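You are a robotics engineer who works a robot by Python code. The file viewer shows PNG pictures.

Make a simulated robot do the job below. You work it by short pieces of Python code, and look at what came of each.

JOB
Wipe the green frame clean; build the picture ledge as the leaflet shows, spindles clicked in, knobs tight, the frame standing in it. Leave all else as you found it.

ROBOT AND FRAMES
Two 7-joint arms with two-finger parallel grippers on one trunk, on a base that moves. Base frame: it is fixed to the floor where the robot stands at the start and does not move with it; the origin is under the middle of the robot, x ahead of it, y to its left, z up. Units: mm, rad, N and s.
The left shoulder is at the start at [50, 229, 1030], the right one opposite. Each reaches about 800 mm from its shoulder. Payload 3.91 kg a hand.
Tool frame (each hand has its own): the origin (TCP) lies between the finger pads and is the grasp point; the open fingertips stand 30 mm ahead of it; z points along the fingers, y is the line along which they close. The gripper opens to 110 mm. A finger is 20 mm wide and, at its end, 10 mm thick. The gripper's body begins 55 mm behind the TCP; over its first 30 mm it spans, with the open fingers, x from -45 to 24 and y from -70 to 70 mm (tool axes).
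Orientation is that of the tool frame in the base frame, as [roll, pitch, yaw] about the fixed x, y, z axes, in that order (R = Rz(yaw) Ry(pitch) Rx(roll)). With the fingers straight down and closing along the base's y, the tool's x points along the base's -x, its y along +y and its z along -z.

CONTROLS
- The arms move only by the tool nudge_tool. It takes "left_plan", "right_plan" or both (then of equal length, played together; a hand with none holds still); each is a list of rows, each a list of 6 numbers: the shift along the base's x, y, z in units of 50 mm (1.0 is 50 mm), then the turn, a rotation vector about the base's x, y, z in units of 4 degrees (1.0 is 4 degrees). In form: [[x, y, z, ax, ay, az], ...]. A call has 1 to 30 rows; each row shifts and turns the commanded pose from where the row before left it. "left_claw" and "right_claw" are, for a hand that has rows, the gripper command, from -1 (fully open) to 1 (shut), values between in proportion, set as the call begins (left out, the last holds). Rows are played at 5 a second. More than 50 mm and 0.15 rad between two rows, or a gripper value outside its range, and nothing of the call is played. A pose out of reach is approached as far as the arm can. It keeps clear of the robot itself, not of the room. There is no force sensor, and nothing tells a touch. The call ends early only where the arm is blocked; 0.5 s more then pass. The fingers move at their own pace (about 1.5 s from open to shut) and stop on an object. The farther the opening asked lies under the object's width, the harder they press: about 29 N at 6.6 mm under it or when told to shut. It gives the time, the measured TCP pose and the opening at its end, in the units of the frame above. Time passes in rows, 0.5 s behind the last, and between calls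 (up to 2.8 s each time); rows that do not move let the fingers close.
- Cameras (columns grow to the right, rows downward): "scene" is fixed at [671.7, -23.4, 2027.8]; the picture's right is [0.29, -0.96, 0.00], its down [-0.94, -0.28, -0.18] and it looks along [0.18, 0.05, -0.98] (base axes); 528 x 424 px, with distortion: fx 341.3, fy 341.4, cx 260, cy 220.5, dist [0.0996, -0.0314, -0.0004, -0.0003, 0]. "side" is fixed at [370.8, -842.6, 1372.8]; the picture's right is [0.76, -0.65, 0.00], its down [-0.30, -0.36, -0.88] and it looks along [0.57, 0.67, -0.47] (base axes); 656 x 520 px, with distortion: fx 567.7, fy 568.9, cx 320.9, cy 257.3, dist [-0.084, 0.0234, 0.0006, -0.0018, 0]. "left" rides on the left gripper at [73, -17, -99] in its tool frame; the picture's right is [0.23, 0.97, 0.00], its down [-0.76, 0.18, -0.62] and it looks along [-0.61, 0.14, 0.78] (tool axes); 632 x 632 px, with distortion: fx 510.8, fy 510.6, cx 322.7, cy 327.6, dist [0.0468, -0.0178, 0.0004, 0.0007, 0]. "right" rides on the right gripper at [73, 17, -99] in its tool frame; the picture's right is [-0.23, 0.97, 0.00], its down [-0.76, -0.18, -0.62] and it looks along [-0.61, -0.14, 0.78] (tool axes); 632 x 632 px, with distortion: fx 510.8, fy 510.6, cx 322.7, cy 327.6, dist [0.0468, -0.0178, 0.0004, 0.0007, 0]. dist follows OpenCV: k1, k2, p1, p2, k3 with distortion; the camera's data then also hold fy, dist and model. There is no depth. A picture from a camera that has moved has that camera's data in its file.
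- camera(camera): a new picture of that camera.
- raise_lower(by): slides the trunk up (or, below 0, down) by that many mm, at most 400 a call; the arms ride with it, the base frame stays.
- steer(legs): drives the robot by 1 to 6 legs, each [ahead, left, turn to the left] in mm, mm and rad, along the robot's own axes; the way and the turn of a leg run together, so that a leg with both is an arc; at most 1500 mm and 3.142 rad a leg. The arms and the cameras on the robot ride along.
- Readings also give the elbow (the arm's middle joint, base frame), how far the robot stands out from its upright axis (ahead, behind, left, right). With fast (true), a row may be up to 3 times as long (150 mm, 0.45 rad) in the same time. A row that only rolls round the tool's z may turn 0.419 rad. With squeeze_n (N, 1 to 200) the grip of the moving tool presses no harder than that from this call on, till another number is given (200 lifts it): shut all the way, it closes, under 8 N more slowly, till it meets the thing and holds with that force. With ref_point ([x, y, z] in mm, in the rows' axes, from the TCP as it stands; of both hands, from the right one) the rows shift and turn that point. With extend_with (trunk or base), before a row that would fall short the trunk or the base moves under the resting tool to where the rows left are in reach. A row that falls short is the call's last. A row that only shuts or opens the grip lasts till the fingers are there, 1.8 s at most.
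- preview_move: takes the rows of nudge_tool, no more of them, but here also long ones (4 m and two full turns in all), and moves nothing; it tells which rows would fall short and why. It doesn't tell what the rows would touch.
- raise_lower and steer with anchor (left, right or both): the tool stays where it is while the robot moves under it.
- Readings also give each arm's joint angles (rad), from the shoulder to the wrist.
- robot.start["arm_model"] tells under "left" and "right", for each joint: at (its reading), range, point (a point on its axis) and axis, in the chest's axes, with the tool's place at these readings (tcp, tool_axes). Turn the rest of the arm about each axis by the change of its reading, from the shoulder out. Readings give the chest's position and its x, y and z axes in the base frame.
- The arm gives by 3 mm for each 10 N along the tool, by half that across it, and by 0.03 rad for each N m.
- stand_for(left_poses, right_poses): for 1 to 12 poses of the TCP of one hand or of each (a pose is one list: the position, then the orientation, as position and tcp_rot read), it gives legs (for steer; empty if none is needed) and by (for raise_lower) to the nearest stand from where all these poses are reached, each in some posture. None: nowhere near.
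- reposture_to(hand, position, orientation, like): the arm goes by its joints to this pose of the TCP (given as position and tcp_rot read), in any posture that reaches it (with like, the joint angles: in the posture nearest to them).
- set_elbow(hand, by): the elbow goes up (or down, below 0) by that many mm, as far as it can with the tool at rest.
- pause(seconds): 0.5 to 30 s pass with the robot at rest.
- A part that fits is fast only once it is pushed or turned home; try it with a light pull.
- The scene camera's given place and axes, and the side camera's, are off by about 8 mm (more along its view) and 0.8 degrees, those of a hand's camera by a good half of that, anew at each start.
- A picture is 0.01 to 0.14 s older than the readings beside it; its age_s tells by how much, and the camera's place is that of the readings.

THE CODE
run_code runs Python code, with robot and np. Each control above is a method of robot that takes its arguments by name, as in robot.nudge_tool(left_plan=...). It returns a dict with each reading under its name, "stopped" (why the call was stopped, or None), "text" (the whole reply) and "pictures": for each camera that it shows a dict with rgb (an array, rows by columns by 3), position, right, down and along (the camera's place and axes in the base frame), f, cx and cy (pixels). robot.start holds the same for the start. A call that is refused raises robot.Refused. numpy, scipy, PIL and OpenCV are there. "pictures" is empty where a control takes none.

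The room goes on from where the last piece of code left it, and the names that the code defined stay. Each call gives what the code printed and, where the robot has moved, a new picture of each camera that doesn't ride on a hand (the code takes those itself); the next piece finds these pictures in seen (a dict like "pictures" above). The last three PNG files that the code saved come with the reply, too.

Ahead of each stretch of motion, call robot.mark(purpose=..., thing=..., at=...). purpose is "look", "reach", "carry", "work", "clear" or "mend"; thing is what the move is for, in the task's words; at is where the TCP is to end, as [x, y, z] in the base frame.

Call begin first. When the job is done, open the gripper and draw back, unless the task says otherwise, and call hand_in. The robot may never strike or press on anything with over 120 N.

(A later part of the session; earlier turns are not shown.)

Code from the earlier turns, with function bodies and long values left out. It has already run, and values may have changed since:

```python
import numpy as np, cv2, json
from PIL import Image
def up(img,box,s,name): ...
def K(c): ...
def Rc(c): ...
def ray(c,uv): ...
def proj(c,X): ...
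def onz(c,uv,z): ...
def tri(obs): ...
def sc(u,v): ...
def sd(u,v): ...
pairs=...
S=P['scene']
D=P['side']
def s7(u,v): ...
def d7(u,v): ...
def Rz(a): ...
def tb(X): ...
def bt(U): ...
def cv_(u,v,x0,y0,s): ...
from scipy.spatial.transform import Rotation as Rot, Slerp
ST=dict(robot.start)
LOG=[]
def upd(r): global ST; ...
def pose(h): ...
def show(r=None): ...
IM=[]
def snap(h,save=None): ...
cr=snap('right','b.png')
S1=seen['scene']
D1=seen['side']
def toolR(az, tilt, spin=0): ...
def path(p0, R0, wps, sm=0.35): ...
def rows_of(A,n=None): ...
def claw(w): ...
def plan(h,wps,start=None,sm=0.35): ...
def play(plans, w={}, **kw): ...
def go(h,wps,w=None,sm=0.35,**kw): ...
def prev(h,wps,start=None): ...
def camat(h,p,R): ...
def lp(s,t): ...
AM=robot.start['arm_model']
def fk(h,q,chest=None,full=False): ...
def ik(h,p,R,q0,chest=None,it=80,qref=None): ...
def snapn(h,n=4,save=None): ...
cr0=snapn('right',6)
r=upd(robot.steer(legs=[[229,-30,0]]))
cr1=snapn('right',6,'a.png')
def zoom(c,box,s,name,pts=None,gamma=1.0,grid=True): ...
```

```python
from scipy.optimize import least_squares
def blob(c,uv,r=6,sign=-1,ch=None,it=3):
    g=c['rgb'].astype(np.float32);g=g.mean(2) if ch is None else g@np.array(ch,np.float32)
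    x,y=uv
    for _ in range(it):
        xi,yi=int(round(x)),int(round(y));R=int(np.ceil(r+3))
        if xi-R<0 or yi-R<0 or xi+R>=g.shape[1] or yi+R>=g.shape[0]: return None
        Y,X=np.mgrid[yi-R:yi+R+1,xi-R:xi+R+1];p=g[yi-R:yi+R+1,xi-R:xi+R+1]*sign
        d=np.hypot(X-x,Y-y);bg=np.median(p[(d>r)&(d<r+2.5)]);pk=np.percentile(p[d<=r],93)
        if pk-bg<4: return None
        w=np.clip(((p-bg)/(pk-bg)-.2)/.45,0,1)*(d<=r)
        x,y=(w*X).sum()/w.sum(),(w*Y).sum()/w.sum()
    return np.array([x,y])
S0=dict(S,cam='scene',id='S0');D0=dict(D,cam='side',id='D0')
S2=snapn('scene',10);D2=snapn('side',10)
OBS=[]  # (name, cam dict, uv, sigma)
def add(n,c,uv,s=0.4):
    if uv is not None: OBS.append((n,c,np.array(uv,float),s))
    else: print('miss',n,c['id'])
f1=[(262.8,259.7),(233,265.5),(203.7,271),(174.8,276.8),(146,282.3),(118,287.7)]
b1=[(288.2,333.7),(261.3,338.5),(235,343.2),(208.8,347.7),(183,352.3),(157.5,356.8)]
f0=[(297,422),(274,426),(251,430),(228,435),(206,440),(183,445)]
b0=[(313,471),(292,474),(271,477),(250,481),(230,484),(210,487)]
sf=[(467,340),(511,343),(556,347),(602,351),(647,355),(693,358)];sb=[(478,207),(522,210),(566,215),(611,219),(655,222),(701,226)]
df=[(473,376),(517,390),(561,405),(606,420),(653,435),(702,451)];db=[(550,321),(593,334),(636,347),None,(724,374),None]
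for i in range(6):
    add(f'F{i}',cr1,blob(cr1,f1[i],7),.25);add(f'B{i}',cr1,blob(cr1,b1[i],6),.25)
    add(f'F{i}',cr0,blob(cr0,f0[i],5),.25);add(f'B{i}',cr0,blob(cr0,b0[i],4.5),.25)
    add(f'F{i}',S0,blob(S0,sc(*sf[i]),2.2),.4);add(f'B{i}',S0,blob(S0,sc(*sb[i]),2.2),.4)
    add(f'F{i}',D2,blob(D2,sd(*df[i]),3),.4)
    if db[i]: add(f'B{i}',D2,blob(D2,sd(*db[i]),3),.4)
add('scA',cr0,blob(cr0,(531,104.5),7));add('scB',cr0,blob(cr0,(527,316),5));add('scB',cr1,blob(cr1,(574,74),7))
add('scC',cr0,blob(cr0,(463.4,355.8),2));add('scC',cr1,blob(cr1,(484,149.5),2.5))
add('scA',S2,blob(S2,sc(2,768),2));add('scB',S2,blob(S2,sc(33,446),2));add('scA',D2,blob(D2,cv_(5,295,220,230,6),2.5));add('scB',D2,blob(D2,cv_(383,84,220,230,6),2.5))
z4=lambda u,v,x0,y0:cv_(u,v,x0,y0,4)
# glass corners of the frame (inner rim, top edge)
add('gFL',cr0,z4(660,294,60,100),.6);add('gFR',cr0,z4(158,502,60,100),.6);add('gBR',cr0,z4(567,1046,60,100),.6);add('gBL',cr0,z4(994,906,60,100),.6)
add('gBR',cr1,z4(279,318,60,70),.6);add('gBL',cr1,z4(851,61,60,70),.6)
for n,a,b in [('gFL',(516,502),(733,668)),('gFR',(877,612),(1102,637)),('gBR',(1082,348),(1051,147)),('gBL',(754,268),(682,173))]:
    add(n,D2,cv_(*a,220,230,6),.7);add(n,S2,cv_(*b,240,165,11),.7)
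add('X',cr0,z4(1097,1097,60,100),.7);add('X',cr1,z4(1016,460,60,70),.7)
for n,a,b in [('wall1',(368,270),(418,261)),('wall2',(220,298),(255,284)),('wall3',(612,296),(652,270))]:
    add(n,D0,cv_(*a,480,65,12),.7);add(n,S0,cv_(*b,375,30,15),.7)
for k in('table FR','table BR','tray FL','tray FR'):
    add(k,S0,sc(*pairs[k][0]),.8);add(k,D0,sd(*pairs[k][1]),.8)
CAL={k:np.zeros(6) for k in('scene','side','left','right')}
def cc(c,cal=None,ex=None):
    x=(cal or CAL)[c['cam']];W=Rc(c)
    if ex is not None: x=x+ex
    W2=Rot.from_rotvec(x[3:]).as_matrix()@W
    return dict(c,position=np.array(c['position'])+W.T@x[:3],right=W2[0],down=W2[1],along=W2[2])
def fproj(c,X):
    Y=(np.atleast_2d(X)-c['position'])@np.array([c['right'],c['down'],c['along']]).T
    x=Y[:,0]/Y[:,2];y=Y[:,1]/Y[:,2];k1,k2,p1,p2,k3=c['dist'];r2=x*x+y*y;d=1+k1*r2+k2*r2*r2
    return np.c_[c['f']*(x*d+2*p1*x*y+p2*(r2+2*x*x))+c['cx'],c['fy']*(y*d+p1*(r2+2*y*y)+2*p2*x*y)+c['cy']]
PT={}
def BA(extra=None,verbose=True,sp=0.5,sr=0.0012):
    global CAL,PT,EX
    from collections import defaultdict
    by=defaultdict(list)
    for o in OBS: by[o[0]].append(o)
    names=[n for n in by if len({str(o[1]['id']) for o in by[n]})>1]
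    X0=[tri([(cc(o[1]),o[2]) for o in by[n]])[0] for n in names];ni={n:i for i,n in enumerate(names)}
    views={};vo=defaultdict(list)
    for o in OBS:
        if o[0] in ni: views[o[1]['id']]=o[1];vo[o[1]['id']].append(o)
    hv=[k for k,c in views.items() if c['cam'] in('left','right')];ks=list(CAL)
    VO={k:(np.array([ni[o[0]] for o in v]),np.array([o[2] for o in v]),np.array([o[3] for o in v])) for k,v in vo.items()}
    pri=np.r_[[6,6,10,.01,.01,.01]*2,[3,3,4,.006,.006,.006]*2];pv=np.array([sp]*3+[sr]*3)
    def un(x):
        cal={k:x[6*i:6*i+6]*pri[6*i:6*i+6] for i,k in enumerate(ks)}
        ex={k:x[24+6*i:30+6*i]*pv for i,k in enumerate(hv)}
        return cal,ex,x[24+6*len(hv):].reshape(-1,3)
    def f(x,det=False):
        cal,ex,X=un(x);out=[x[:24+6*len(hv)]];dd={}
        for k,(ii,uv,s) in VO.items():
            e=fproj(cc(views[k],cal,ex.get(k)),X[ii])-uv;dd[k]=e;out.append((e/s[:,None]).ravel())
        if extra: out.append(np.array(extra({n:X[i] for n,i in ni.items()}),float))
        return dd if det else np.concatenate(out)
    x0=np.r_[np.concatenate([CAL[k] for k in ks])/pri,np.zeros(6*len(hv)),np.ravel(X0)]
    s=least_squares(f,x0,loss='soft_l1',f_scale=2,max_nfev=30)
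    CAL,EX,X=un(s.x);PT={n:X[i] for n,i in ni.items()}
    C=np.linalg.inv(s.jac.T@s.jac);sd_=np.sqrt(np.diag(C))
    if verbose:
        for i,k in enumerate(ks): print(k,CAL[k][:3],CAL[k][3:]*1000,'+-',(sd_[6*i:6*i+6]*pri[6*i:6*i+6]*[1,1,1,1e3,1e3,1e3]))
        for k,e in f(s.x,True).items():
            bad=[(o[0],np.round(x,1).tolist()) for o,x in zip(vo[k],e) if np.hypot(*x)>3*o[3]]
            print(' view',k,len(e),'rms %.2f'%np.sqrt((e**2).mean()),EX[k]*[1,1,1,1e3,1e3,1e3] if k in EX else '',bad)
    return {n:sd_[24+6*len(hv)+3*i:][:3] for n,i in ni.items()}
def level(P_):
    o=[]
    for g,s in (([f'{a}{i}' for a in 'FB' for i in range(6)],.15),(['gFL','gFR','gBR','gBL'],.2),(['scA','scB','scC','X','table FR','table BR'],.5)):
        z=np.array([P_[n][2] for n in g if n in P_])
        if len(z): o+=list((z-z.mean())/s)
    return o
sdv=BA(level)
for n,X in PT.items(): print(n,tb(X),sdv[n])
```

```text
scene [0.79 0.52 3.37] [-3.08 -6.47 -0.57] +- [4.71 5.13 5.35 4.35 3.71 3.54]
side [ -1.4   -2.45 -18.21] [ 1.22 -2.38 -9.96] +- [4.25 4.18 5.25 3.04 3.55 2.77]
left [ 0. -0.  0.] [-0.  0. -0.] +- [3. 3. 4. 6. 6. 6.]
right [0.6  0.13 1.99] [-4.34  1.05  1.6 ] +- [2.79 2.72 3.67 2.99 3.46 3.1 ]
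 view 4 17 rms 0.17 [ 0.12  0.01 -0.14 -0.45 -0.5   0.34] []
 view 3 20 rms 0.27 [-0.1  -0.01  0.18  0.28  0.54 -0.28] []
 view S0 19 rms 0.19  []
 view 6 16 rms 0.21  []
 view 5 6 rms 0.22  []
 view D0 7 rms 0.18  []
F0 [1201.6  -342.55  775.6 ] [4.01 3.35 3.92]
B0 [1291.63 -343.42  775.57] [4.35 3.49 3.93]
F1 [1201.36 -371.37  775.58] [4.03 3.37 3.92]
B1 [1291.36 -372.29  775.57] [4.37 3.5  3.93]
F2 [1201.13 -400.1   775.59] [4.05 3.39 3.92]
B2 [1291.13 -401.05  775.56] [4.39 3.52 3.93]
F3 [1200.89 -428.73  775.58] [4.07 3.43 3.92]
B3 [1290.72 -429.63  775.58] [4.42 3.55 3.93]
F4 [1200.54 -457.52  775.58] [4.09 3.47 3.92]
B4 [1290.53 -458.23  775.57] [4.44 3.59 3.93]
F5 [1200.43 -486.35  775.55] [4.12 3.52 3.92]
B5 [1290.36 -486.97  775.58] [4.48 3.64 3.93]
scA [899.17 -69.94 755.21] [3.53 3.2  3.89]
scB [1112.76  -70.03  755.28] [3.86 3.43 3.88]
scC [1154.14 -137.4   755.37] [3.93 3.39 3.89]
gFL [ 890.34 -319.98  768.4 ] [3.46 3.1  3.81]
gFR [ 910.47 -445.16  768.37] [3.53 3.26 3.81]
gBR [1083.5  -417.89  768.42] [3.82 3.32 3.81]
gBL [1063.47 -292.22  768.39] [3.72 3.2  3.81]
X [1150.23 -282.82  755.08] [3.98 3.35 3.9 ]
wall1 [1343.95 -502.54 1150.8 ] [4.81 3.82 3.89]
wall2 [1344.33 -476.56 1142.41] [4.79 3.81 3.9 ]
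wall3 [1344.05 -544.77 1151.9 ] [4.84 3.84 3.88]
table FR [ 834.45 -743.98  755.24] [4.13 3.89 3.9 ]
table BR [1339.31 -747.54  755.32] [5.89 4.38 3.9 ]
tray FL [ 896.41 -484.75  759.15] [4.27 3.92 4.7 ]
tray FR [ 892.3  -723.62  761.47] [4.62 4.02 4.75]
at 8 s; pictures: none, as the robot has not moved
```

```python
import time
rng=np.random.default_rng(0)
def rod(a,t):
    Kx=np.array([[0,-a[2],a[1]],[a[2],0,-a[0]],[-a[1],a[0],0]]);return np.eye(3)+np.sin(t)*Kx+(1-np.cos(t))*Kx@Kx
AX={h:[np.array(a)/np.linalg.norm(a) for a in AM[h]['axis']] for h in AM};PP={h:np.array(AM[h]['point']) for h in AM}
def fk(h,q,chest=None,full=False):
    m=AM[h];Rt=np.eye(3);t=np.zeros(3);pts=[];ax=[]
    for i in range(7):
        a=AX[h][i];p=PP[h][i];pts.append(Rt@p+t);ax.append(Rt@a)
        Ri=rod(a,q[i]-m['at'][i]);t=Rt@(p-Ri@p)+t;Rt=Rt@Ri
    p=Rt@np.array(m['tcp'])+t;R=Rt@np.array(m['tool_axes']).T
    cp,cR=chest or (np.array(ST['chest position']),np.array(ST['chest axes']).T)
    if full: return cp+cR@p,cR@R,cp+np.array(pts)@cR.T,np.array(ax)@cR.T
    return cp+cR@p,cR@R
def sols(h,p,R,n=14,chest=None):
    rg=np.array(AM[h]['range']);out={1:None,-1:None}
    for sgn in(1,-1):
        for k in range(n):
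            q0=np.array(AM[h]['at'])+rng.normal(0,.5,7);q0[4]=rng.uniform(-2.5,2.5);q0[5]=sgn*1.3;q0[6]=rng.uniform(-2.5,2.5);q0[3]=1.2
            q,e,a=ik(h,p,R,np.clip(q0,rg[:,0]+.05,rg[:,1]-.05),chest,it=40)
            if e<1 and a<.3:
                m=np.minimum(q-rg[:,0],rg[:,1]-q).min();s=int(np.sign(q[5]))
                if out[s] is None or m>out[s][0]: out[s]=(m,q,tb(fk(h,q,chest,True)[2][3]))
    return out
def rep(h,name,uvz,az,ti,spin=0,chest=None):
    o=sols(h,bt(uvz),toolR(az,ti,spin),chest=chest)
    print(name,az,ti,spin)
    for s in(1,-1): print('    ',s,None if o[s] is None else ('m %.2f'%o[s][0],o[s][1],o[s][2].round()))
t0=time.time()
for a in [('cloth',(980,-170,790),0,0),('wipe',(985,-370,800),0,0),('long1',(1119,-510,900),0,10),('long6',(1116,-699,900),0,10),('B0',(1250,-343,900),0,10),('B5',(1250,-487,900),0,10),('F5',(1160,-487,820),0,10),('knobBR',(1249,-516,950),0,0),('knobBR',(1249,-516,950),110,0),('knobBR',(1249,-516,950),-110,0),('knob4',(912,-688,795),0,0),('rail',(1025,-605,790),90,0),('rail',(1025,-605,790),-90,0)]:
    rep('right',*a)
print(time.time()-t0)
```

```text
code12:36: RuntimeWarning: divide by zero encountered in scalar divide
  dq*=min(1,.3/np.abs(dq).max());q=np.clip(q+dq,lo,hi)
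cloth 0 0 0
     1 ('m 0.34', array([ 1.19,  0.63, -1.69,  2.17, -2.02,  1.47, -1.56]), array([ 965., -468., 1019.]))
     -1 ('m 0.34', array([ 1.11,  0.63, -1.6 ,  2.17,  1.09, -1.53,  1.55]), array([ 956., -469., 1000.]))
wipe 0 0 0
     1 ('m 0.27', array([ 0.26,  1.17, -0.6 ,  2.25, -2.07,  1.59, -2.3 ]), array([ 772., -583.,  995.]))
     -1 ('m 0.27', array([ 0.12,  1.04, -0.4 ,  2.25,  1.01, -1.71,  0.77]), array([ 759., -566.,  959.]))
long1 0 10 0
     1 ('m 0.26', array([ 2.06, -0.14,  2.25,  1.76,  1.32,  0.92,  1.72]), array([1001., -274., 1253.]))
     -1 ('m 0.71', array([ 1.67,  1.37, -1.78,  1.76,  1.5 , -1.29,  0.39]), array([ 802., -602., 1122.]))
long6 0 10 0
     1 ('m 0.61', array([1.78, 0.33, 1.96, 1.13, 1.36, 1.23, 1.72]), array([1004., -421., 1171.]))
     -1 ('m 0.70', array([ 1.55,  1.38, -1.66,  1.13,  1.66, -1.31, -0.27]), array([ 800., -603., 1115.]))
B0 0 10 0
     1 ('m 0.50', array([ 1.63,  0.75, -1.76,  1.37, -1.61,  1.29, -2.5 ]), array([ 963., -498., 1128.]))
     -1 ('m 0.60', array([ 1.75,  0.72, -1.97,  1.37,  1.66, -1.19,  0.64]), array([ 965., -492., 1155.]))
B5 0 10 0
     1 ('m 0.26', array([ 1.2 , -0.14,  1.03,  1.18,  2.25,  1.73,  2.3 ]), array([1015., -276., 1016.]))
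     -1 ('m 0.68', array([ 1.53,  0.94, -1.61,  1.18,  1.53, -1.33,  0.25]), array([ 922., -540., 1110.]))
F5 0 10 0
     1 ('m 0.30', array([ 1.55,  1.17, -1.9 ,  1.58, -1.66,  1.06, -2.7 ]), array([ 860., -580., 1110.]))
     -1 ('m 0.87', array([ 1.38,  1.18, -1.67,  1.58,  1.42, -1.13,  0.43]), array([ 854., -582., 1091.]))
knobBR 0 0 0
     1 ('m 0.38', array([1.87, 0.03, 2.18, 0.88, 0.93, 1.33, 2.4 ]), array([1021., -329., 1200.]))
     -1 ('m 0.36', array([ 1.57,  0.82, -1.47,  0.88,  1.51, -1.64,  0.06]), array([ 949., -514., 1120.]))
knobBR 110 0 0
     1 ('m 0.52', array([ 1.78,  0.79, -1.95,  0.88, -1.31,  1.49,  1.27]), array([ 949., -510., 1159.]))
     -1 ('m 0.52', array([ 1.82,  0.78, -2.05,  0.88,  1.9 , -1.46, -1.88]), array([ 950., -508., 1167.]))
knobBR -110 0 0
     1 ('m 0.47', array([ 1.84,  0.77, -2.1 ,  0.88, -1.21,  1.44, -1.19]), array([ 950., -507., 1171.]))
     -1 ('m 0.40', array([ 1.87,  0.03,  2.17,  0.88, -2.2 , -1.34,  1.17]), array([1022., -328., 1198.]))
knob4 0 0 0
     1 ('m 0.68', array([1.4 , 0.3 , 1.88, 1.62, 1.75, 1.32, 1.17]), array([1007., -414., 1063.]))
     -1 ('m 0.74', array([ 0.63,  1.83, -1.34,  1.62,  1.8 , -0.89, -0.27]), array([ 690., -606., 1170.]))
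rail 90 0 0
     1 ('m 0.86', array([ 1.09,  1.53, -1.51,  1.62, -1.61,  1.15,  1.67]), array([ 751., -611., 1104.]))
     -1 ('m 0.86', array([ 1.13,  1.53, -1.55,  1.62,  1.53, -1.15, -1.48]), array([ 752., -611., 1105.]))
rail -90 0 0
     1 ('m 0.86', array([ 1.16,  1.53, -1.58,  1.62, -1.61,  1.14, -1.48]), array([ 752., -611., 1105.]))
     -1 ('m 0.85', array([ 0.91,  1.53, -1.33,  1.62,  1.52, -1.15,  1.67]), array([ 750., -611., 1102.]))
4.808180570602417
at 8 s; pictures: none, as the robot has not moved
```

```python
def topview(c,u0,u1,v0,v1,z,s,name=None,gamma=1.0,marks=None,st=20):
    # picture up = +u, picture left = +v
    c2=cc(c);U,V=np.meshgrid(np.arange(u1,u0,-1/s),np.arange(v1,v0,-1/s),indexing='ij')
    X=bt(np.c_[U.ravel(),V.ravel(),np.full(U.size,z)]);uv=fproj(c2,X).astype(np.float32)
    im=cv2.remap(c['rgb'],uv[:,0].reshape(U.shape),uv[:,1].reshape(U.shape),cv2.INTER_CUBIC)
    if gamma!=1: im=(255*(im/255.)**gamma).astype(np.uint8)
    im=np.ascontiguousarray(im)
    if st:
        for u in range(int(u0//st+1)*st,int(u1),st): y=int((u1-u)*s);cv2.line(im,(0,y),(8,y),(255,255,0),1);cv2.putText(im,str(u),(10,y+4),0,.42,(255,255,0),1)
        for v in range(int(v0//st+1)*st,int(v1),st): x=int((v1-v)*s);cv2.line(im,(x,0),(x,8),(255,255,0),1);cv2.putText(im,str(v),(x-18,22),0,.42,(255,255,0),1)
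    if marks is not None:
        for m in marks: cv2.drawMarker(im,(int(round((v1-m[1])*s)),int(round((u1-m[0])*s))),(255,0,0),cv2.MARKER_CROSS,9,1)
    if name: Image.fromarray(im).save(name)
    return im
topview(cr0,860,1110,-480,-260,768.4,4.5,'a.png',.8)
a=topview(cr0,870,1070,-270,-70,770,3.5,None,.45);b=topview(S2,870,1070,-270,-70,770,3.5,None,.45)
Image.fromarray(np.hstack([a,b])).save('b.png')
pC=bt([975,-180,910]);RC=toolR(5,0)
qC,e,a_=ik('right',pC,RC,[1.4,0.7,-1.7,2.17,1.3,-1.7,1.4]);print(qC,e,a_)
q0=np.array(ST['right_joint angles'])
for t in np.linspace(0,1,9):
    p,R,pts,_=fk('right',q0+(qC-q0)*t,None,True);print(round(t,2),tb(p).round(),tb(pts[5]).round(),tb(pts[3]).round())
```

```text
[ 1.44  0.67 -1.51  2.32  1.48 -1.62  1.55] 0.00034420789702485334 3.67936201771428e-05
0.0 [1050. -250. 1085.] [1050. -250. 1275.] [ 951. -508. 1157.]
0.12 [ 996. -153. 1088.] [1047. -237. 1251.] [ 956. -505. 1149.]
0.25 [ 957.  -81. 1137.] [1042. -225. 1226.] [ 960. -501. 1141.]
0.38 [ 966.  -38. 1195.] [1036. -215. 1203.] [ 963. -498. 1132.]
0.5 [1021.  -18. 1213.] [1027. -205. 1180.] [ 966. -494. 1123.]
0.62 [1082.  -19. 1165.] [1016. -197. 1158.] [ 969. -491. 1114.]
0.75 [1101.  -44. 1065.] [1004. -190. 1137.] [ 971. -487. 1105.]
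0.88 [1058.  -99.  962.] [ 990. -185. 1118.] [ 973. -484. 1096.]
1.0 [ 975. -180.  910.] [ 975. -180. 1100.] [ 975. -480. 1086.]
at 8 s; pictures: a.png, b.png
```

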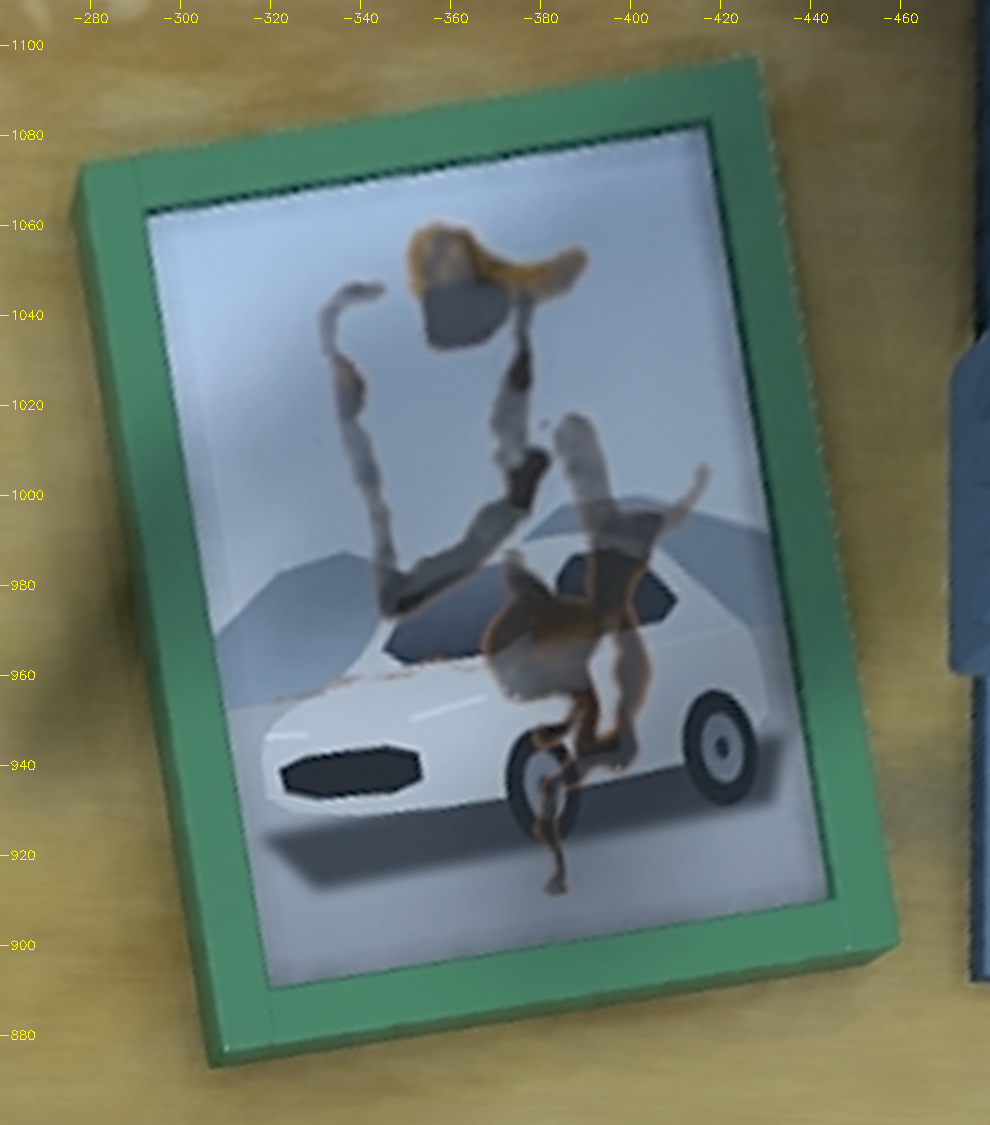

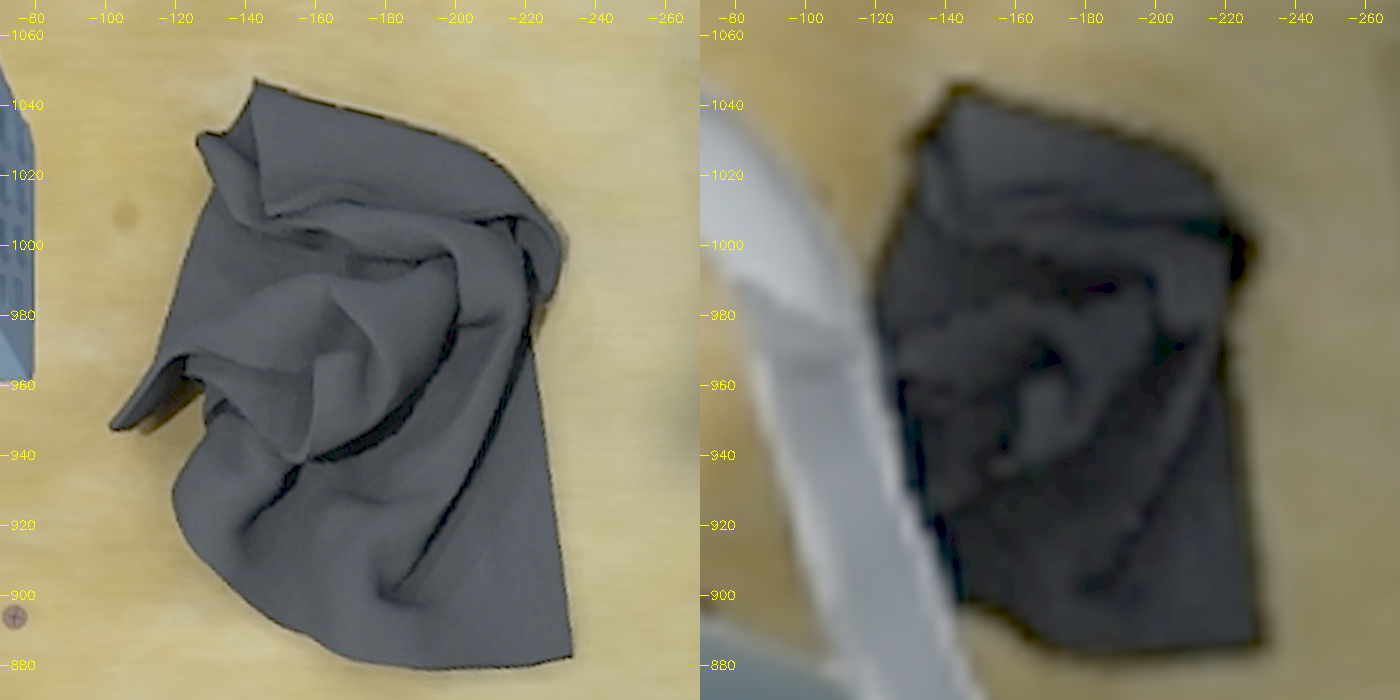

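```python
pC=bt([970,-172,900]);RC=toolR(9,0)
qC,e,a_=ik('right',pC,RC,[1.4,0.7,-1.7,2.17,1.3,-1.7,1.4]);print(qC,e,a_)
def rpy(R): return [float(x) for x in Rot.from_matrix(R).as_euler('xyz')]
def fl(x): return [float(a) for a in x]
robot.mark(purpose='reach',thing='cloth',at=fl(bt([970,-172,789])))
try:
    r=upd(robot.reposture_to(hand='right',position=fl(pC),orientation=rpy(RC),like=fl(qC))); show(); print(r['text'][:300])
    c2=snapn('right',5,'a.png'); print(c2['id'],c2['R'].T@(c2['position']-c2['tcp']))
except robot.Refused as e: print('refused',e)
```

```text
[ 1.42  0.64 -1.54  2.32  1.45 -1.61  1.51] 0.0003267194360037505 3.9457301744181235e-05
t 13.3 stopped None base [675.1, 68.7, 0.201] chest [675.7, 66.4, 1116.9] out [481.0, 295.0, 518.0, 457.0]
  left uvz [1097.87  169.68 1125.6 ] rpy_t [-179.8   36.1 -144.9] w 110.1 q [2.192, 0.887, -1.682, 2.14, 1.478, -1.827, 1.758] elb [ 896.82  384.   1236.8 ]
  right uvz [ 969.73 -172.73  900.3 ] rpy_t [-180.    0. -171.] w 110.1 q [1.47, 0.648, -1.576, 2.323, 1.466, -1.578, 1.517] elb [ 981.99 -474.41 1089.9 ]
time_s: 13.3
left_position: [1040.5, 389.2, 1125.6]
left_tcp_rot: [-3.138, 0.63, -2.324]
left_width: 110.1
left_joint angles: [2.192, 0.887, -1.682, 2.14, 1.478, -1.827, 1.758]
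left_elbow: [800.1, 558.2, 1236.8]
right_position: [984.6, 27.9, 900.3]
right_tcp_rot: [-3.141, 0.0, -2.78]
right_width: 11
7 [ 73.38  17.65 -98.61]
at 13 s; pictures: scene, side, a.png
```

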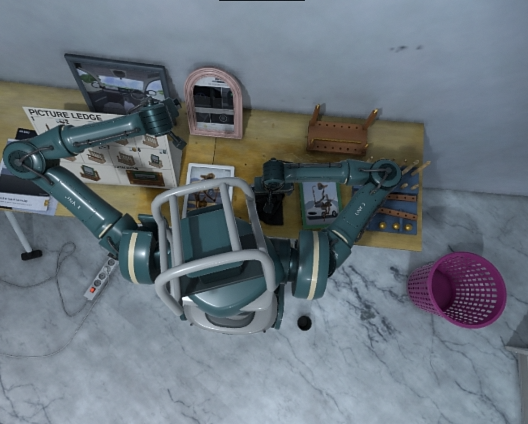

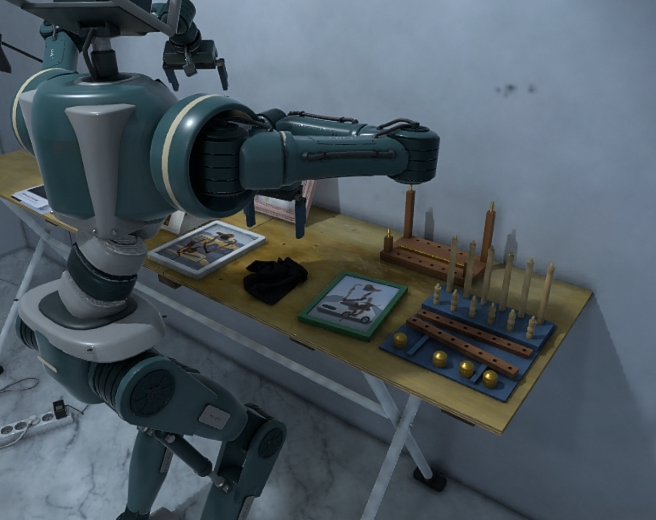

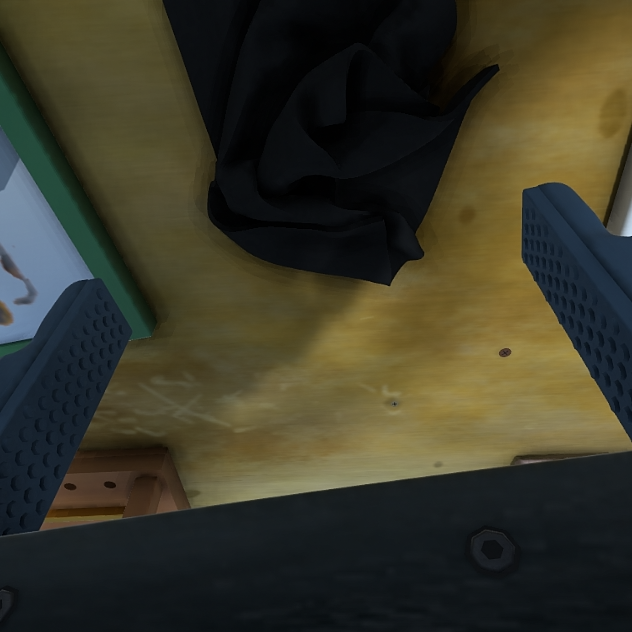

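```python
def toolpts(c,pts): return c['tcp']+np.array(pts,float)@c['R'].T
tips=[[10,-55,30],[-10,-55,30],[10,55,30],[-10,55,30],[10,-65,30],[10,65,30],[10,-55,0],[-10,-55,0],[10,55,0],[-10,55,0]]
pp=fproj(cc(c2),toolpts(c2,tips));print(pp)
a=zoom(c2,(30,260,150,420),6,None,pp,.55);b=zoom(c2,(505,165,625,325),6,None,pp,.55)
Image.fromarray(np.hstack([a,b])).save('a.png')
for n,r_ in(('scB',8),('scC',3),('F0',8),('F1',8)):
    uv=fproj(cc(c2),PT[n])[0];b_=blob(c2,uv,r_);print(n,uv,b_);add(n,c2,b_,.4)
sdv=BA(level)
for n in('scB','F0','gBL'): print(n,tb(PT[n]),sdv[n])
for k,a,b in[('peak',(430,184),(357,44)),('tip',(495,180),(498,66)),('corner',(453.5,286),(390,285))]:
    X,e=tri([(cc(cr0),a),(cc(c2),b)]);print(k,tb(X),e)
```

```text
[[123.47 263.06]
 [153.56 317.21]
 [518.34 178.54]
 [517.73 245.91]
 [ 91.27 269.74]
 [559.63 169.44]
 [ 85.3  328.03]
 [123.96 385.76]
 [561.14 234.58]
 [556.34 309.37]]
scB [501.69 350.17] [504.6 352.1]
scC [392.01 401.46] [394.15 403.56]
F0 [108.4  482.87] [109.47 484.42]
F1 [ 68.55 484.78] [ 69.73 486.19]
scene [0.52 0.43 4.31] [-1.98 -5.41 -0.86] +- [4.66 5.11 4.84 4.17 3.62 3.53]
side [ -2.63  -2.85 -16.07] [  0.62  -1.27 -11.12] +- [4.17 4.17 4.52 2.97 3.43 2.66]
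left [-0. -0. -0.] [0. 0. 0.] +- [3. 3. 4. 6. 6. 6.]
right [ 0.54 -0.83  0.43] [-5.4  -0.67  0.68] +- [2.58 2.64 3.37 2.68 3.06 2.94]
 view 4 17 rms 0.18 [ 0.26  0.01 -0.37 -0.55 -0.78 -0.07] []
 view 3 20 rms 0.28 [ 0.01  0.21  0.18  0.82  0.19 -0.47] []
 view S0 19 rms 0.18  []
 view 6 16 rms 0.23  []
 view 5 6 rms 0.22  []
 view D0 7 rms 0.15  []
 view 7 4 rms 0.09 [-0.25 -0.25  0.18 -0.44  0.54  0.58] []
scB [1110.37  -68.72  757.48] [3.27 3.05 3.55]
F0 [1199.   -340.68  777.05] [3.37 3.05 3.6 ]
gBL [1061.24 -290.47  769.96] [3.17 2.88 3.52]
peak [ 930.93 -155.01  782.91] [0.6085591040366007, 0.608559104036519]
tip [ 944.63 -100.25  773.09] [0.46521902173566176, 0.4652190217357473]
corner [1072.09 -136.11  732.78] [0.46187555567588845, 0.4618755556763187]
at 13 s; pictures: a.png
```

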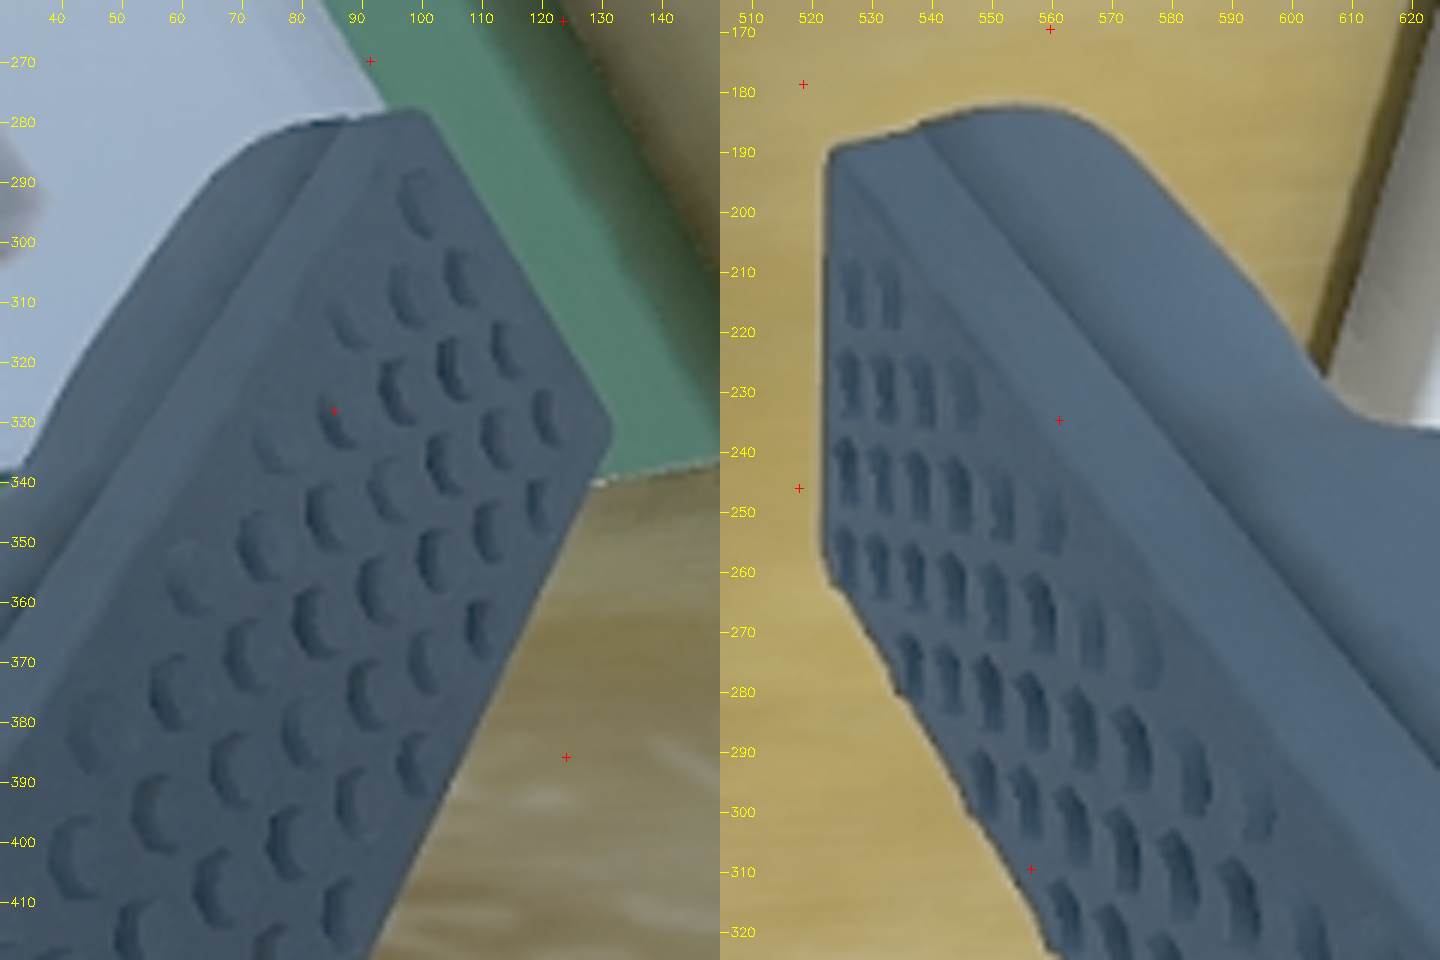

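```python
tipuv={'right':np.array([[101,277.2],[132.6,331.5],[522.5,189.3],[521.8,260]])}
def tipres(x,zt=30,hw=55,fw=10):
    cal=dict(CAL,right=np.r_[x[:3],CAL['right'][3:]])
    return (fproj(cc(c2,cal),toolpts(c2,[[fw,-hw,zt],[-fw,-hw,zt],[fw,hw,zt],[-fw,hw,zt]]))-tipuv['right']).ravel()
for hw in(55,56,57,58):
    s=least_squares(lambda x:tipres(x,30,hw),np.zeros(3));print(hw,s.x,s.fun, 'tool',c2['R'].T@Rc(c2).T@s.x)
cL=IM[0]
tl=[[10,-55,30],[-10,-55,30],[10,55,30],[-10,55,30]]
pp=fproj(cc(cL),toolpts(cL,tl));print(pp)
a=zoom(cL,(50,165,170,325),6,None,pp,.55);b=zoom(cL,(470,240,590,400),6,None,pp,.55)
Image.fromarray(np.hstack([a,b])).save('a.png')
```

```text
55 [ 2.86 -4.74 11.24] [-0.7   0.16  1.55  2.29 -0.21 -1.22 -0.49 -0.86] tool [-3.87  2.07 11.74]
56 [ 2.94 -4.43  8.84] [-0.53  0.64  1.15  1.8  -0.12 -0.65 -0.39 -1.52] tool [-2.67  2.42  9.67]
57 [ 3.01 -4.13  6.44] [-0.36  1.11  0.76  1.32 -0.04 -0.1  -0.3  -2.15] tool [-1.46  2.77  7.6 ]
58 [ 3.09 -3.82  4.04] [-0.19  1.56  0.39  0.86  0.04  0.43 -0.21 -2.76] tool [-0.25  3.13  5.53]
[[123.6  183.35]
 [124.58 249.6 ]
 [515.88 266.44]
 [486.36 319.83]]
at 13 s; pictures: a.png
```

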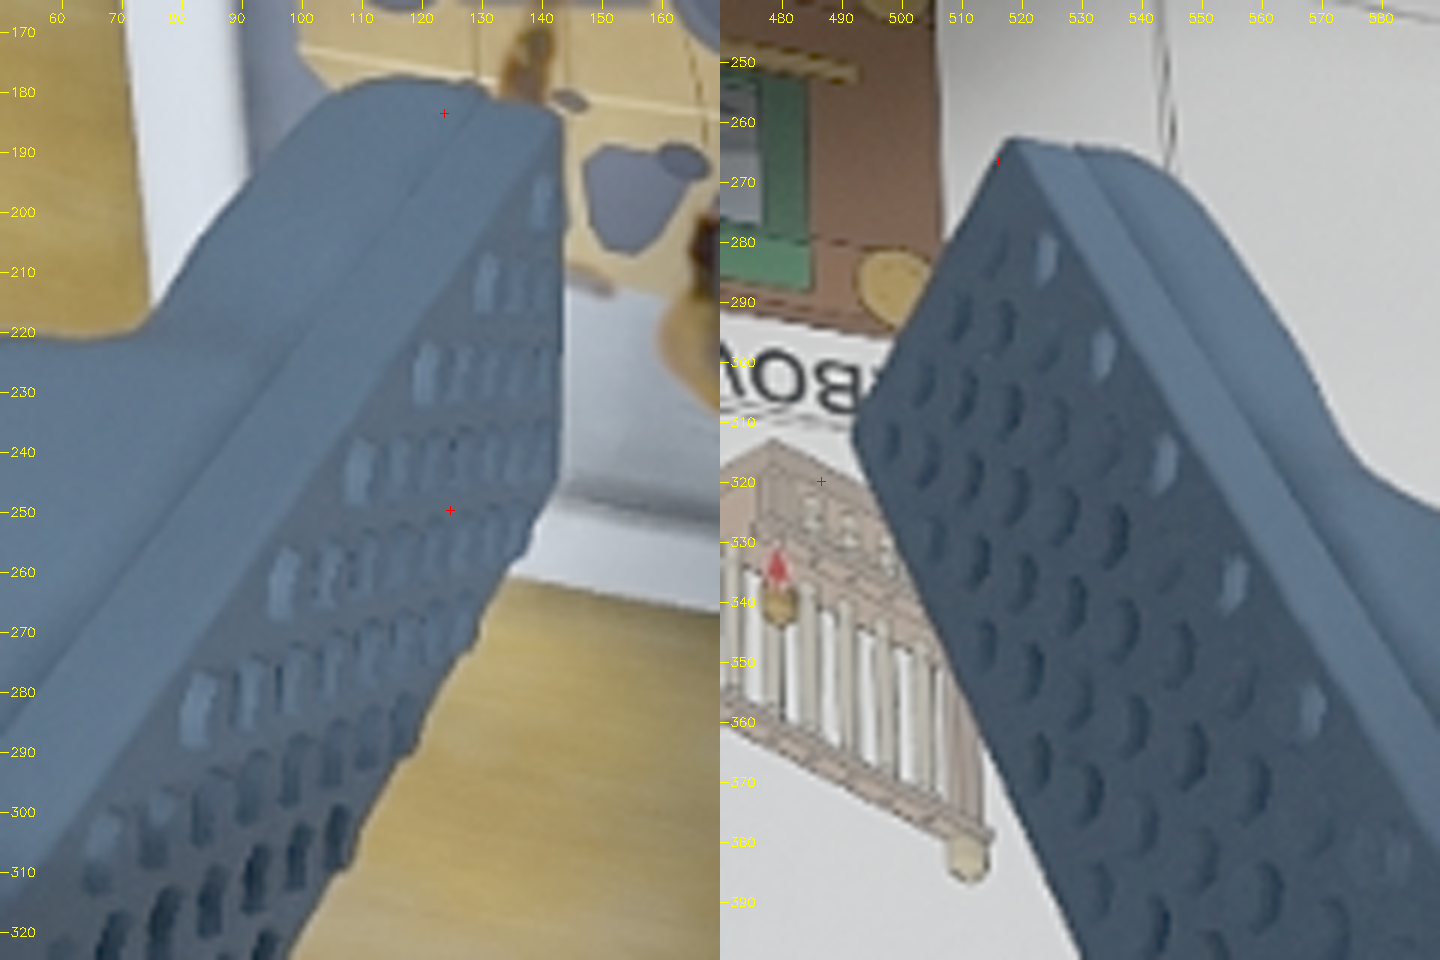

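```python
tipuv['left']=np.array([[143.6,183.8],[143.2,246.5],[518.2,262.2],[491.5,311.5]])
MNT={'right':(np.array([73.3,17.3,-98.6]),Rc(c2)@c2['R']),'left':(np.array([73.3,-17.3,-98.6]),Rc(cL)@cL['R'])}
print([ (np.round(Rc(c)@c['R'],4).tolist(),c['R'].T@(c['position']-c['tcp'])) for c in IM if c['cam']=='right'])
def toolcam(h):
    c=dict(cr if h=='right' else cL);W=MNT[h][1]
    return dict(c,position=MNT[h][0],right=W[0],down=W[1],along=W[2],cam=h)
TOBS=[(h,np.array([[10,-55,30],[-10,-55,30],[10,55,30],[-10,55,30.]]),tipuv[h],1.2) for h in('left','right')]
from collections import defaultdict
def BA(extra=None,verbose=True,sp=0.5,sr=0.0012):
    global CAL,PT,EX
    by=defaultdict(list)
    for o in OBS: by[o[0]].append(o)
    names=[n for n in by if len({str(o[1]['id']) for o in by[n]})>1]
    X0=[tri([(cc(o[1]),o[2]) for o in by[n]])[0] for n in names];ni={n:i for i,n in enumerate(names)}
    views={};vo=defaultdict(list)
    for o in OBS:
        if o[0] in ni: views[o[1]['id']]=o[1];vo[o[1]['id']].append(o)
    hv=[k for k,c in views.items() if c['cam'] in('left','right')];ks=list(CAL)
    VO={k:(np.array([ni[o[0]] for o in v]),np.array([o[2] for o in v]),np.array([o[3] for o in v])) for k,v in vo.items()}
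    pri=np.r_[[6,6,14,.01,.01,.01]*2,[3.5,3.5,9,.006,.006,.006]*2];pv=np.array([sp]*3+[sr]*3)
    tc={h:toolcam(h) for h in MNT}
    def un(x):
        cal={k:x[6*i:6*i+6]*pri[6*i:6*i+6] for i,k in enumerate(ks)}
        ex={k:x[24+6*i:30+6*i]*pv for i,k in enumerate(hv)}
        return cal,ex,x[24+6*len(hv):].reshape(-1,3)
    def f(x,det=False):
        cal,ex,X=un(x);out=[x[:24+6*len(hv)]];dd={}
        for k,(ii,uv,s) in VO.items():
            e=fproj(cc(views[k],cal,ex.get(k)),X[ii])-uv;dd[k]=e;out.append((e/s[:,None]).ravel())
        for h,Xt,uv,s in TOBS:
            e=fproj(cc(tc[h],cal),Xt)-uv;out.append(e.ravel()/s)
            if det: print(' tips',h,e.ravel())
        if extra: out.append(np.array(extra({n:X[i] for n,i in ni.items()}),float))
        return dd if det else np.concatenate(out)
    x0=np.r_[np.concatenate([CAL[k] for k in ks])/pri,np.zeros(6*len(hv)),np.ravel(X0)]
    s=least_squares(f,x0,loss='soft_l1',f_scale=2,max_nfev=30)
    CAL,EX,X=un(s.x);PT={n:X[i] for n,i in ni.items()}
    C=np.linalg.inv(s.jac.T@s.jac);sd_=np.sqrt(np.diag(C))
    if verbose:
        for i,k in enumerate(ks): print(k,CAL[k][:3],CAL[k][3:]*1000,'+-',(sd_[6*i:6*i+6]*pri[6*i:6*i+6]*[1,1,1,1e3,1e3,1e3]))
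        for k,e in f(s.x,True).items():
            bad=[(o[0],np.round(x,1).tolist()) for o,x in zip(vo[k],e) if np.hypot(*x)>3*o[3]]
            print(' view',k,len(e),'rms %.2f'%np.sqrt((e**2).mean()),EX[k]*[1,1,1,1e3,1e3,1e3] if k in EX else '',bad)
    return {n:sd_[24+6*len(hv)+3*i:][:3] for n,i in ni.items()}
sdv=BA(level)
for n in('scA','scB','F0','F5','B0','B5','gFL','gFR','gBR','gBL','wall1','table FR'): print(n,tb(PT[n]),sdv[n])
for k,a,b in[('peak',(430,184),(357,44)),('tip',(495,180),(498,66))]:
    X,e=tri([(cc(cr0),a),(cc(c2),b)]);print(k,tb(X),e)
topview(c2,870,1070,-270,-70,762,4,'a.png',.45)
```

```text
[([[-0.2263, 0.9741, 0.0007], [-0.7628, -0.1768, -0.6221], [-0.6058, -0.1413, 0.783]], array([ 73.58,  18.16, -96.7 ])), ([[-0.2264, 0.974, 0.0013], [-0.7625, -0.1764, -0.6225], [-0.6061, -0.142, 0.7826]], array([ 73.78,  16.71, -99.25])), ([[-0.2286, 0.9735, 0.0027], [-0.761, -0.177, -0.6241], [-0.6071, -0.1447, 0.7813]], array([ 72.44,  16.28, -97.35])), ([[-0.2274, 0.9738, -0.0028], [-0.7609, -0.1795, -0.6236], [-0.6077, -0.1397, 0.7818]], array([ 73.38,  17.65, -98.61]))]
scene [ 0.15  0.04 14.87] [-3.02 -4.49  2.09] +- [4.55 5.05 4.09 3.89 3.41 2.95]
side [-0.45  1.66 -8.48] [ 3.01  0.01 -9.79] +- [3.75 3.66 3.52 2.84 3.01 2.36]
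left [-2.29  0.34 -5.46] [ 1.48  2.17 -4.13] +- [1.02 0.91 0.53 5.77 5.76 3.29]
right [ 2.89 -4.85 11.04] [-5.34 -2.66  3.2 ] +- [0.48 0.39 0.42 2.6  2.91 2.13]
 tips left [ 0.11 -0.56  0.16  0.26  0.62 -0.96 -1.15  1.63]
 tips right [-0.57 -0.47  1.48  1.76  0.01 -0.56 -0.54 -0.31]
 view 4 17 rms 0.18 [ 0.5   0.02 -0.47 -0.5  -1.35 -0.25] []
 view 3 20 rms 0.28 [-0.05  0.18  0.09  0.75  0.44 -0.54] []
 view S0 19 rms 0.18  []
 view 6 16 rms 0.23  []
 view 5 6 rms 0.22  []
 view D0 7 rms 0.15  []
 view 7 4 rms 0.10 [-0.42 -0.23  0.29 -0.46  0.81  0.51] []
scA [900.74 -66.85 746.33] [0.8  1.01 1.48]
scB [1114.01  -66.1   746.35] [1.16 1.22 1.41]
F0 [1203.62 -338.08  765.92] [1.42 1.06 1.39]
F5 [1202.74 -481.39  765.86] [1.6  1.3  1.39]
B0 [1293.52 -338.59  765.88] [1.78 1.23 1.4 ]
B5 [1292.41 -481.66  765.88] [1.94 1.42 1.4 ]
gFL [ 892.69 -316.38  759.18] [0.91 0.91 1.43]
gFR [ 913.1  -441.05  759.14] [1.11 1.19 1.43]
gBR [1085.77 -413.39  759.18] [1.32 1.13 1.42]
gBL [1065.46 -288.22  759.15] [1.11 0.91 1.42]
wall1 [1345.93 -497.62 1140.67] [3.37 2.28 2.12]
table FR [ 838.   -739.53  746.32] [2.45 2.24 1.49]
peak [ 934.49 -152.89  772.55] [0.511242562043385, 0.5112425620433503]
tip [947.88 -98.27 763.11] [0.5237466077190223, 0.52374660771898]
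at 13 s; pictures: a.png
```

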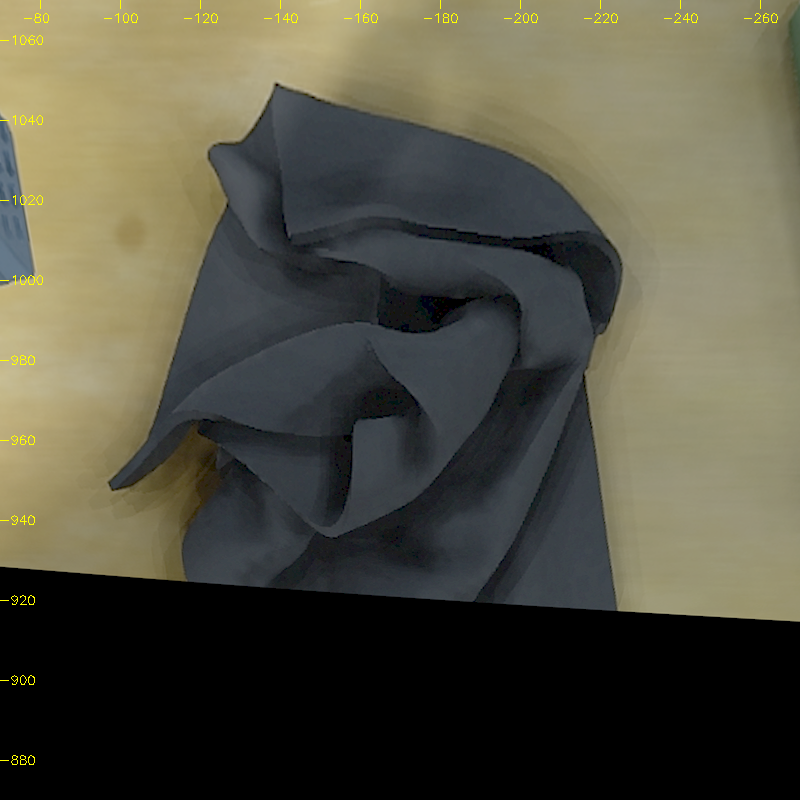

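```python
CMD={'right':(pC.copy(),RC.copy()),'left':pose('left')}
def campose(c):
    # TCP pose implied by a hand camera's reported place
    o,W=MNT[c['cam']];R=Rc(c).T@W;return np.array(c['position'])-R@o,R
def plan(h,wps,start=None,sm=0.35):
    p,R=start if start is not None else CMD[h]
    return path(p,R,wps,sm)
def play(plans,w={},**kw):
    n=max(len(v) for v in plans.values())
    plans={h:v+[[0.]*6]*(n-len(v)) for h,v in plans.items()}
    for i in range(0,n,30):
        a={h+'_plan':v[i:i+30] for h,v in plans.items()}
        if i==0:
            for h,x in w.items(): a[h+'_claw']=claw(x)
        r=upd(robot.nudge_tool(**a,**kw)); LOG.append((a,r['text']))
        if r['stopped']:
            print('STOPPED',r['stopped'])
            for h in plans: CMD[h]=pose(h)
            break
        for h in plans:
            p,R=CMD[h]
            for x in a[h+'_plan']:
                p=p+50*np.array(x[:3]);R=Rot.from_rotvec(np.radians(4*np.array(x[3:]))).as_matrix()@R
            CMD[h]=(p,R)
    return r
def grip(h,w,**kw): return play({h:[[0.]*6]},{h:w},**kw)
def st(h='right',tag=''):
    p,R=pose(h);pc,Rc_=CMD[h]
    print(tag,'t',ST['time_s'],h,'cmd',tb(pc),'read-cmd',tb(p-pc),'rot',tb(Rot.from_matrix(R@Rc_.T).as_rotvec()*1000).round(1),'w',ST[h+'_width'],'q',np.array(ST[h+'_joint angles']),'chest z',ST['chest position'][2])
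def cst(c):
    p,R=campose(c);pc,Rc_=CMD[c['cam']];c['cmd']=(pc.copy(),Rc_.copy())
    print('   view',c['id'],'cam-cmd',tb(p-pc),'rot',tb(Rot.from_matrix(R@Rc_.T).as_rotvec()*1000).round(1))
cst(c2)
go('right',[(bt([970,-168,820]),None,150),(bt([970,-167,780]),None,60)],w=72);st()
c3=snapn('right',3,'a.png');cst(c3)
```

```text
view 7 cam-cmd [-0.4  -0.4   0.31] rot [-0.6 -0.1 -0.1]
 t 15.1 right cmd [ 970. -167.  780.] read-cmd [0.11 0.02 8.  ] rot [17.  -1.3  3.9] w 71.6 q [ 1.24  0.62 -1.76  2.2   1.12 -1.42  1.47] chest z 1116.7
   view 8 cam-cmd [0.54 0.45 7.59] rot [16.7  0.5  6.1]
at 15 s; pictures: scene, side, a.png
```

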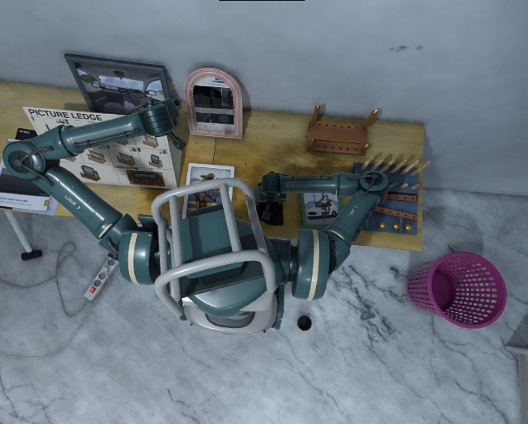

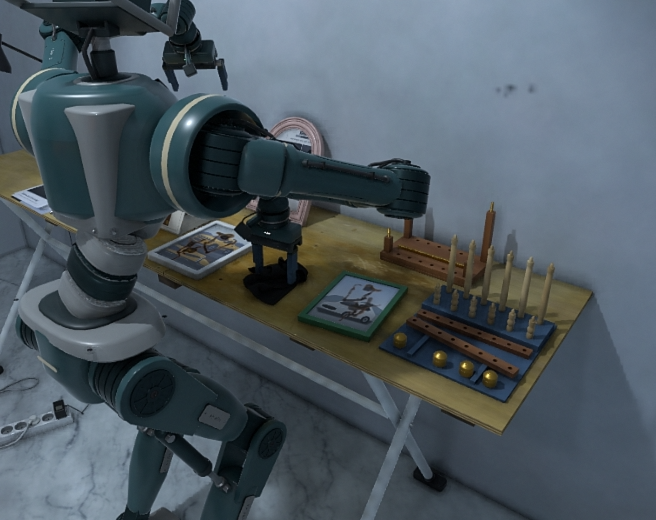

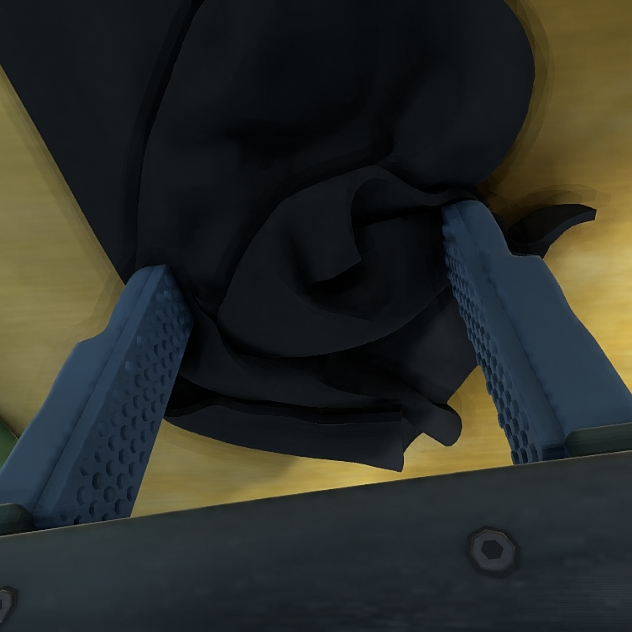

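```python
play({'right':[[0,0,4/50,0,0,0]]+[[0.]*6]*5},{'right':0});st()
c4=snapn('right',2);zoom(c4,(0,0,632,632),1.5,'a.png',gamma=.5,grid=False)
```

```text
t 17.3 right cmd [ 970. -167.  784.] read-cmd [-0.12  0.88  4.3 ] rot [11.9 -1.1  0.9] w 9.8 q [ 1.24  0.62 -1.75  2.2   1.12 -1.43  1.48] chest z 1116.9
at 17 s; pictures: scene, side, a.png
```

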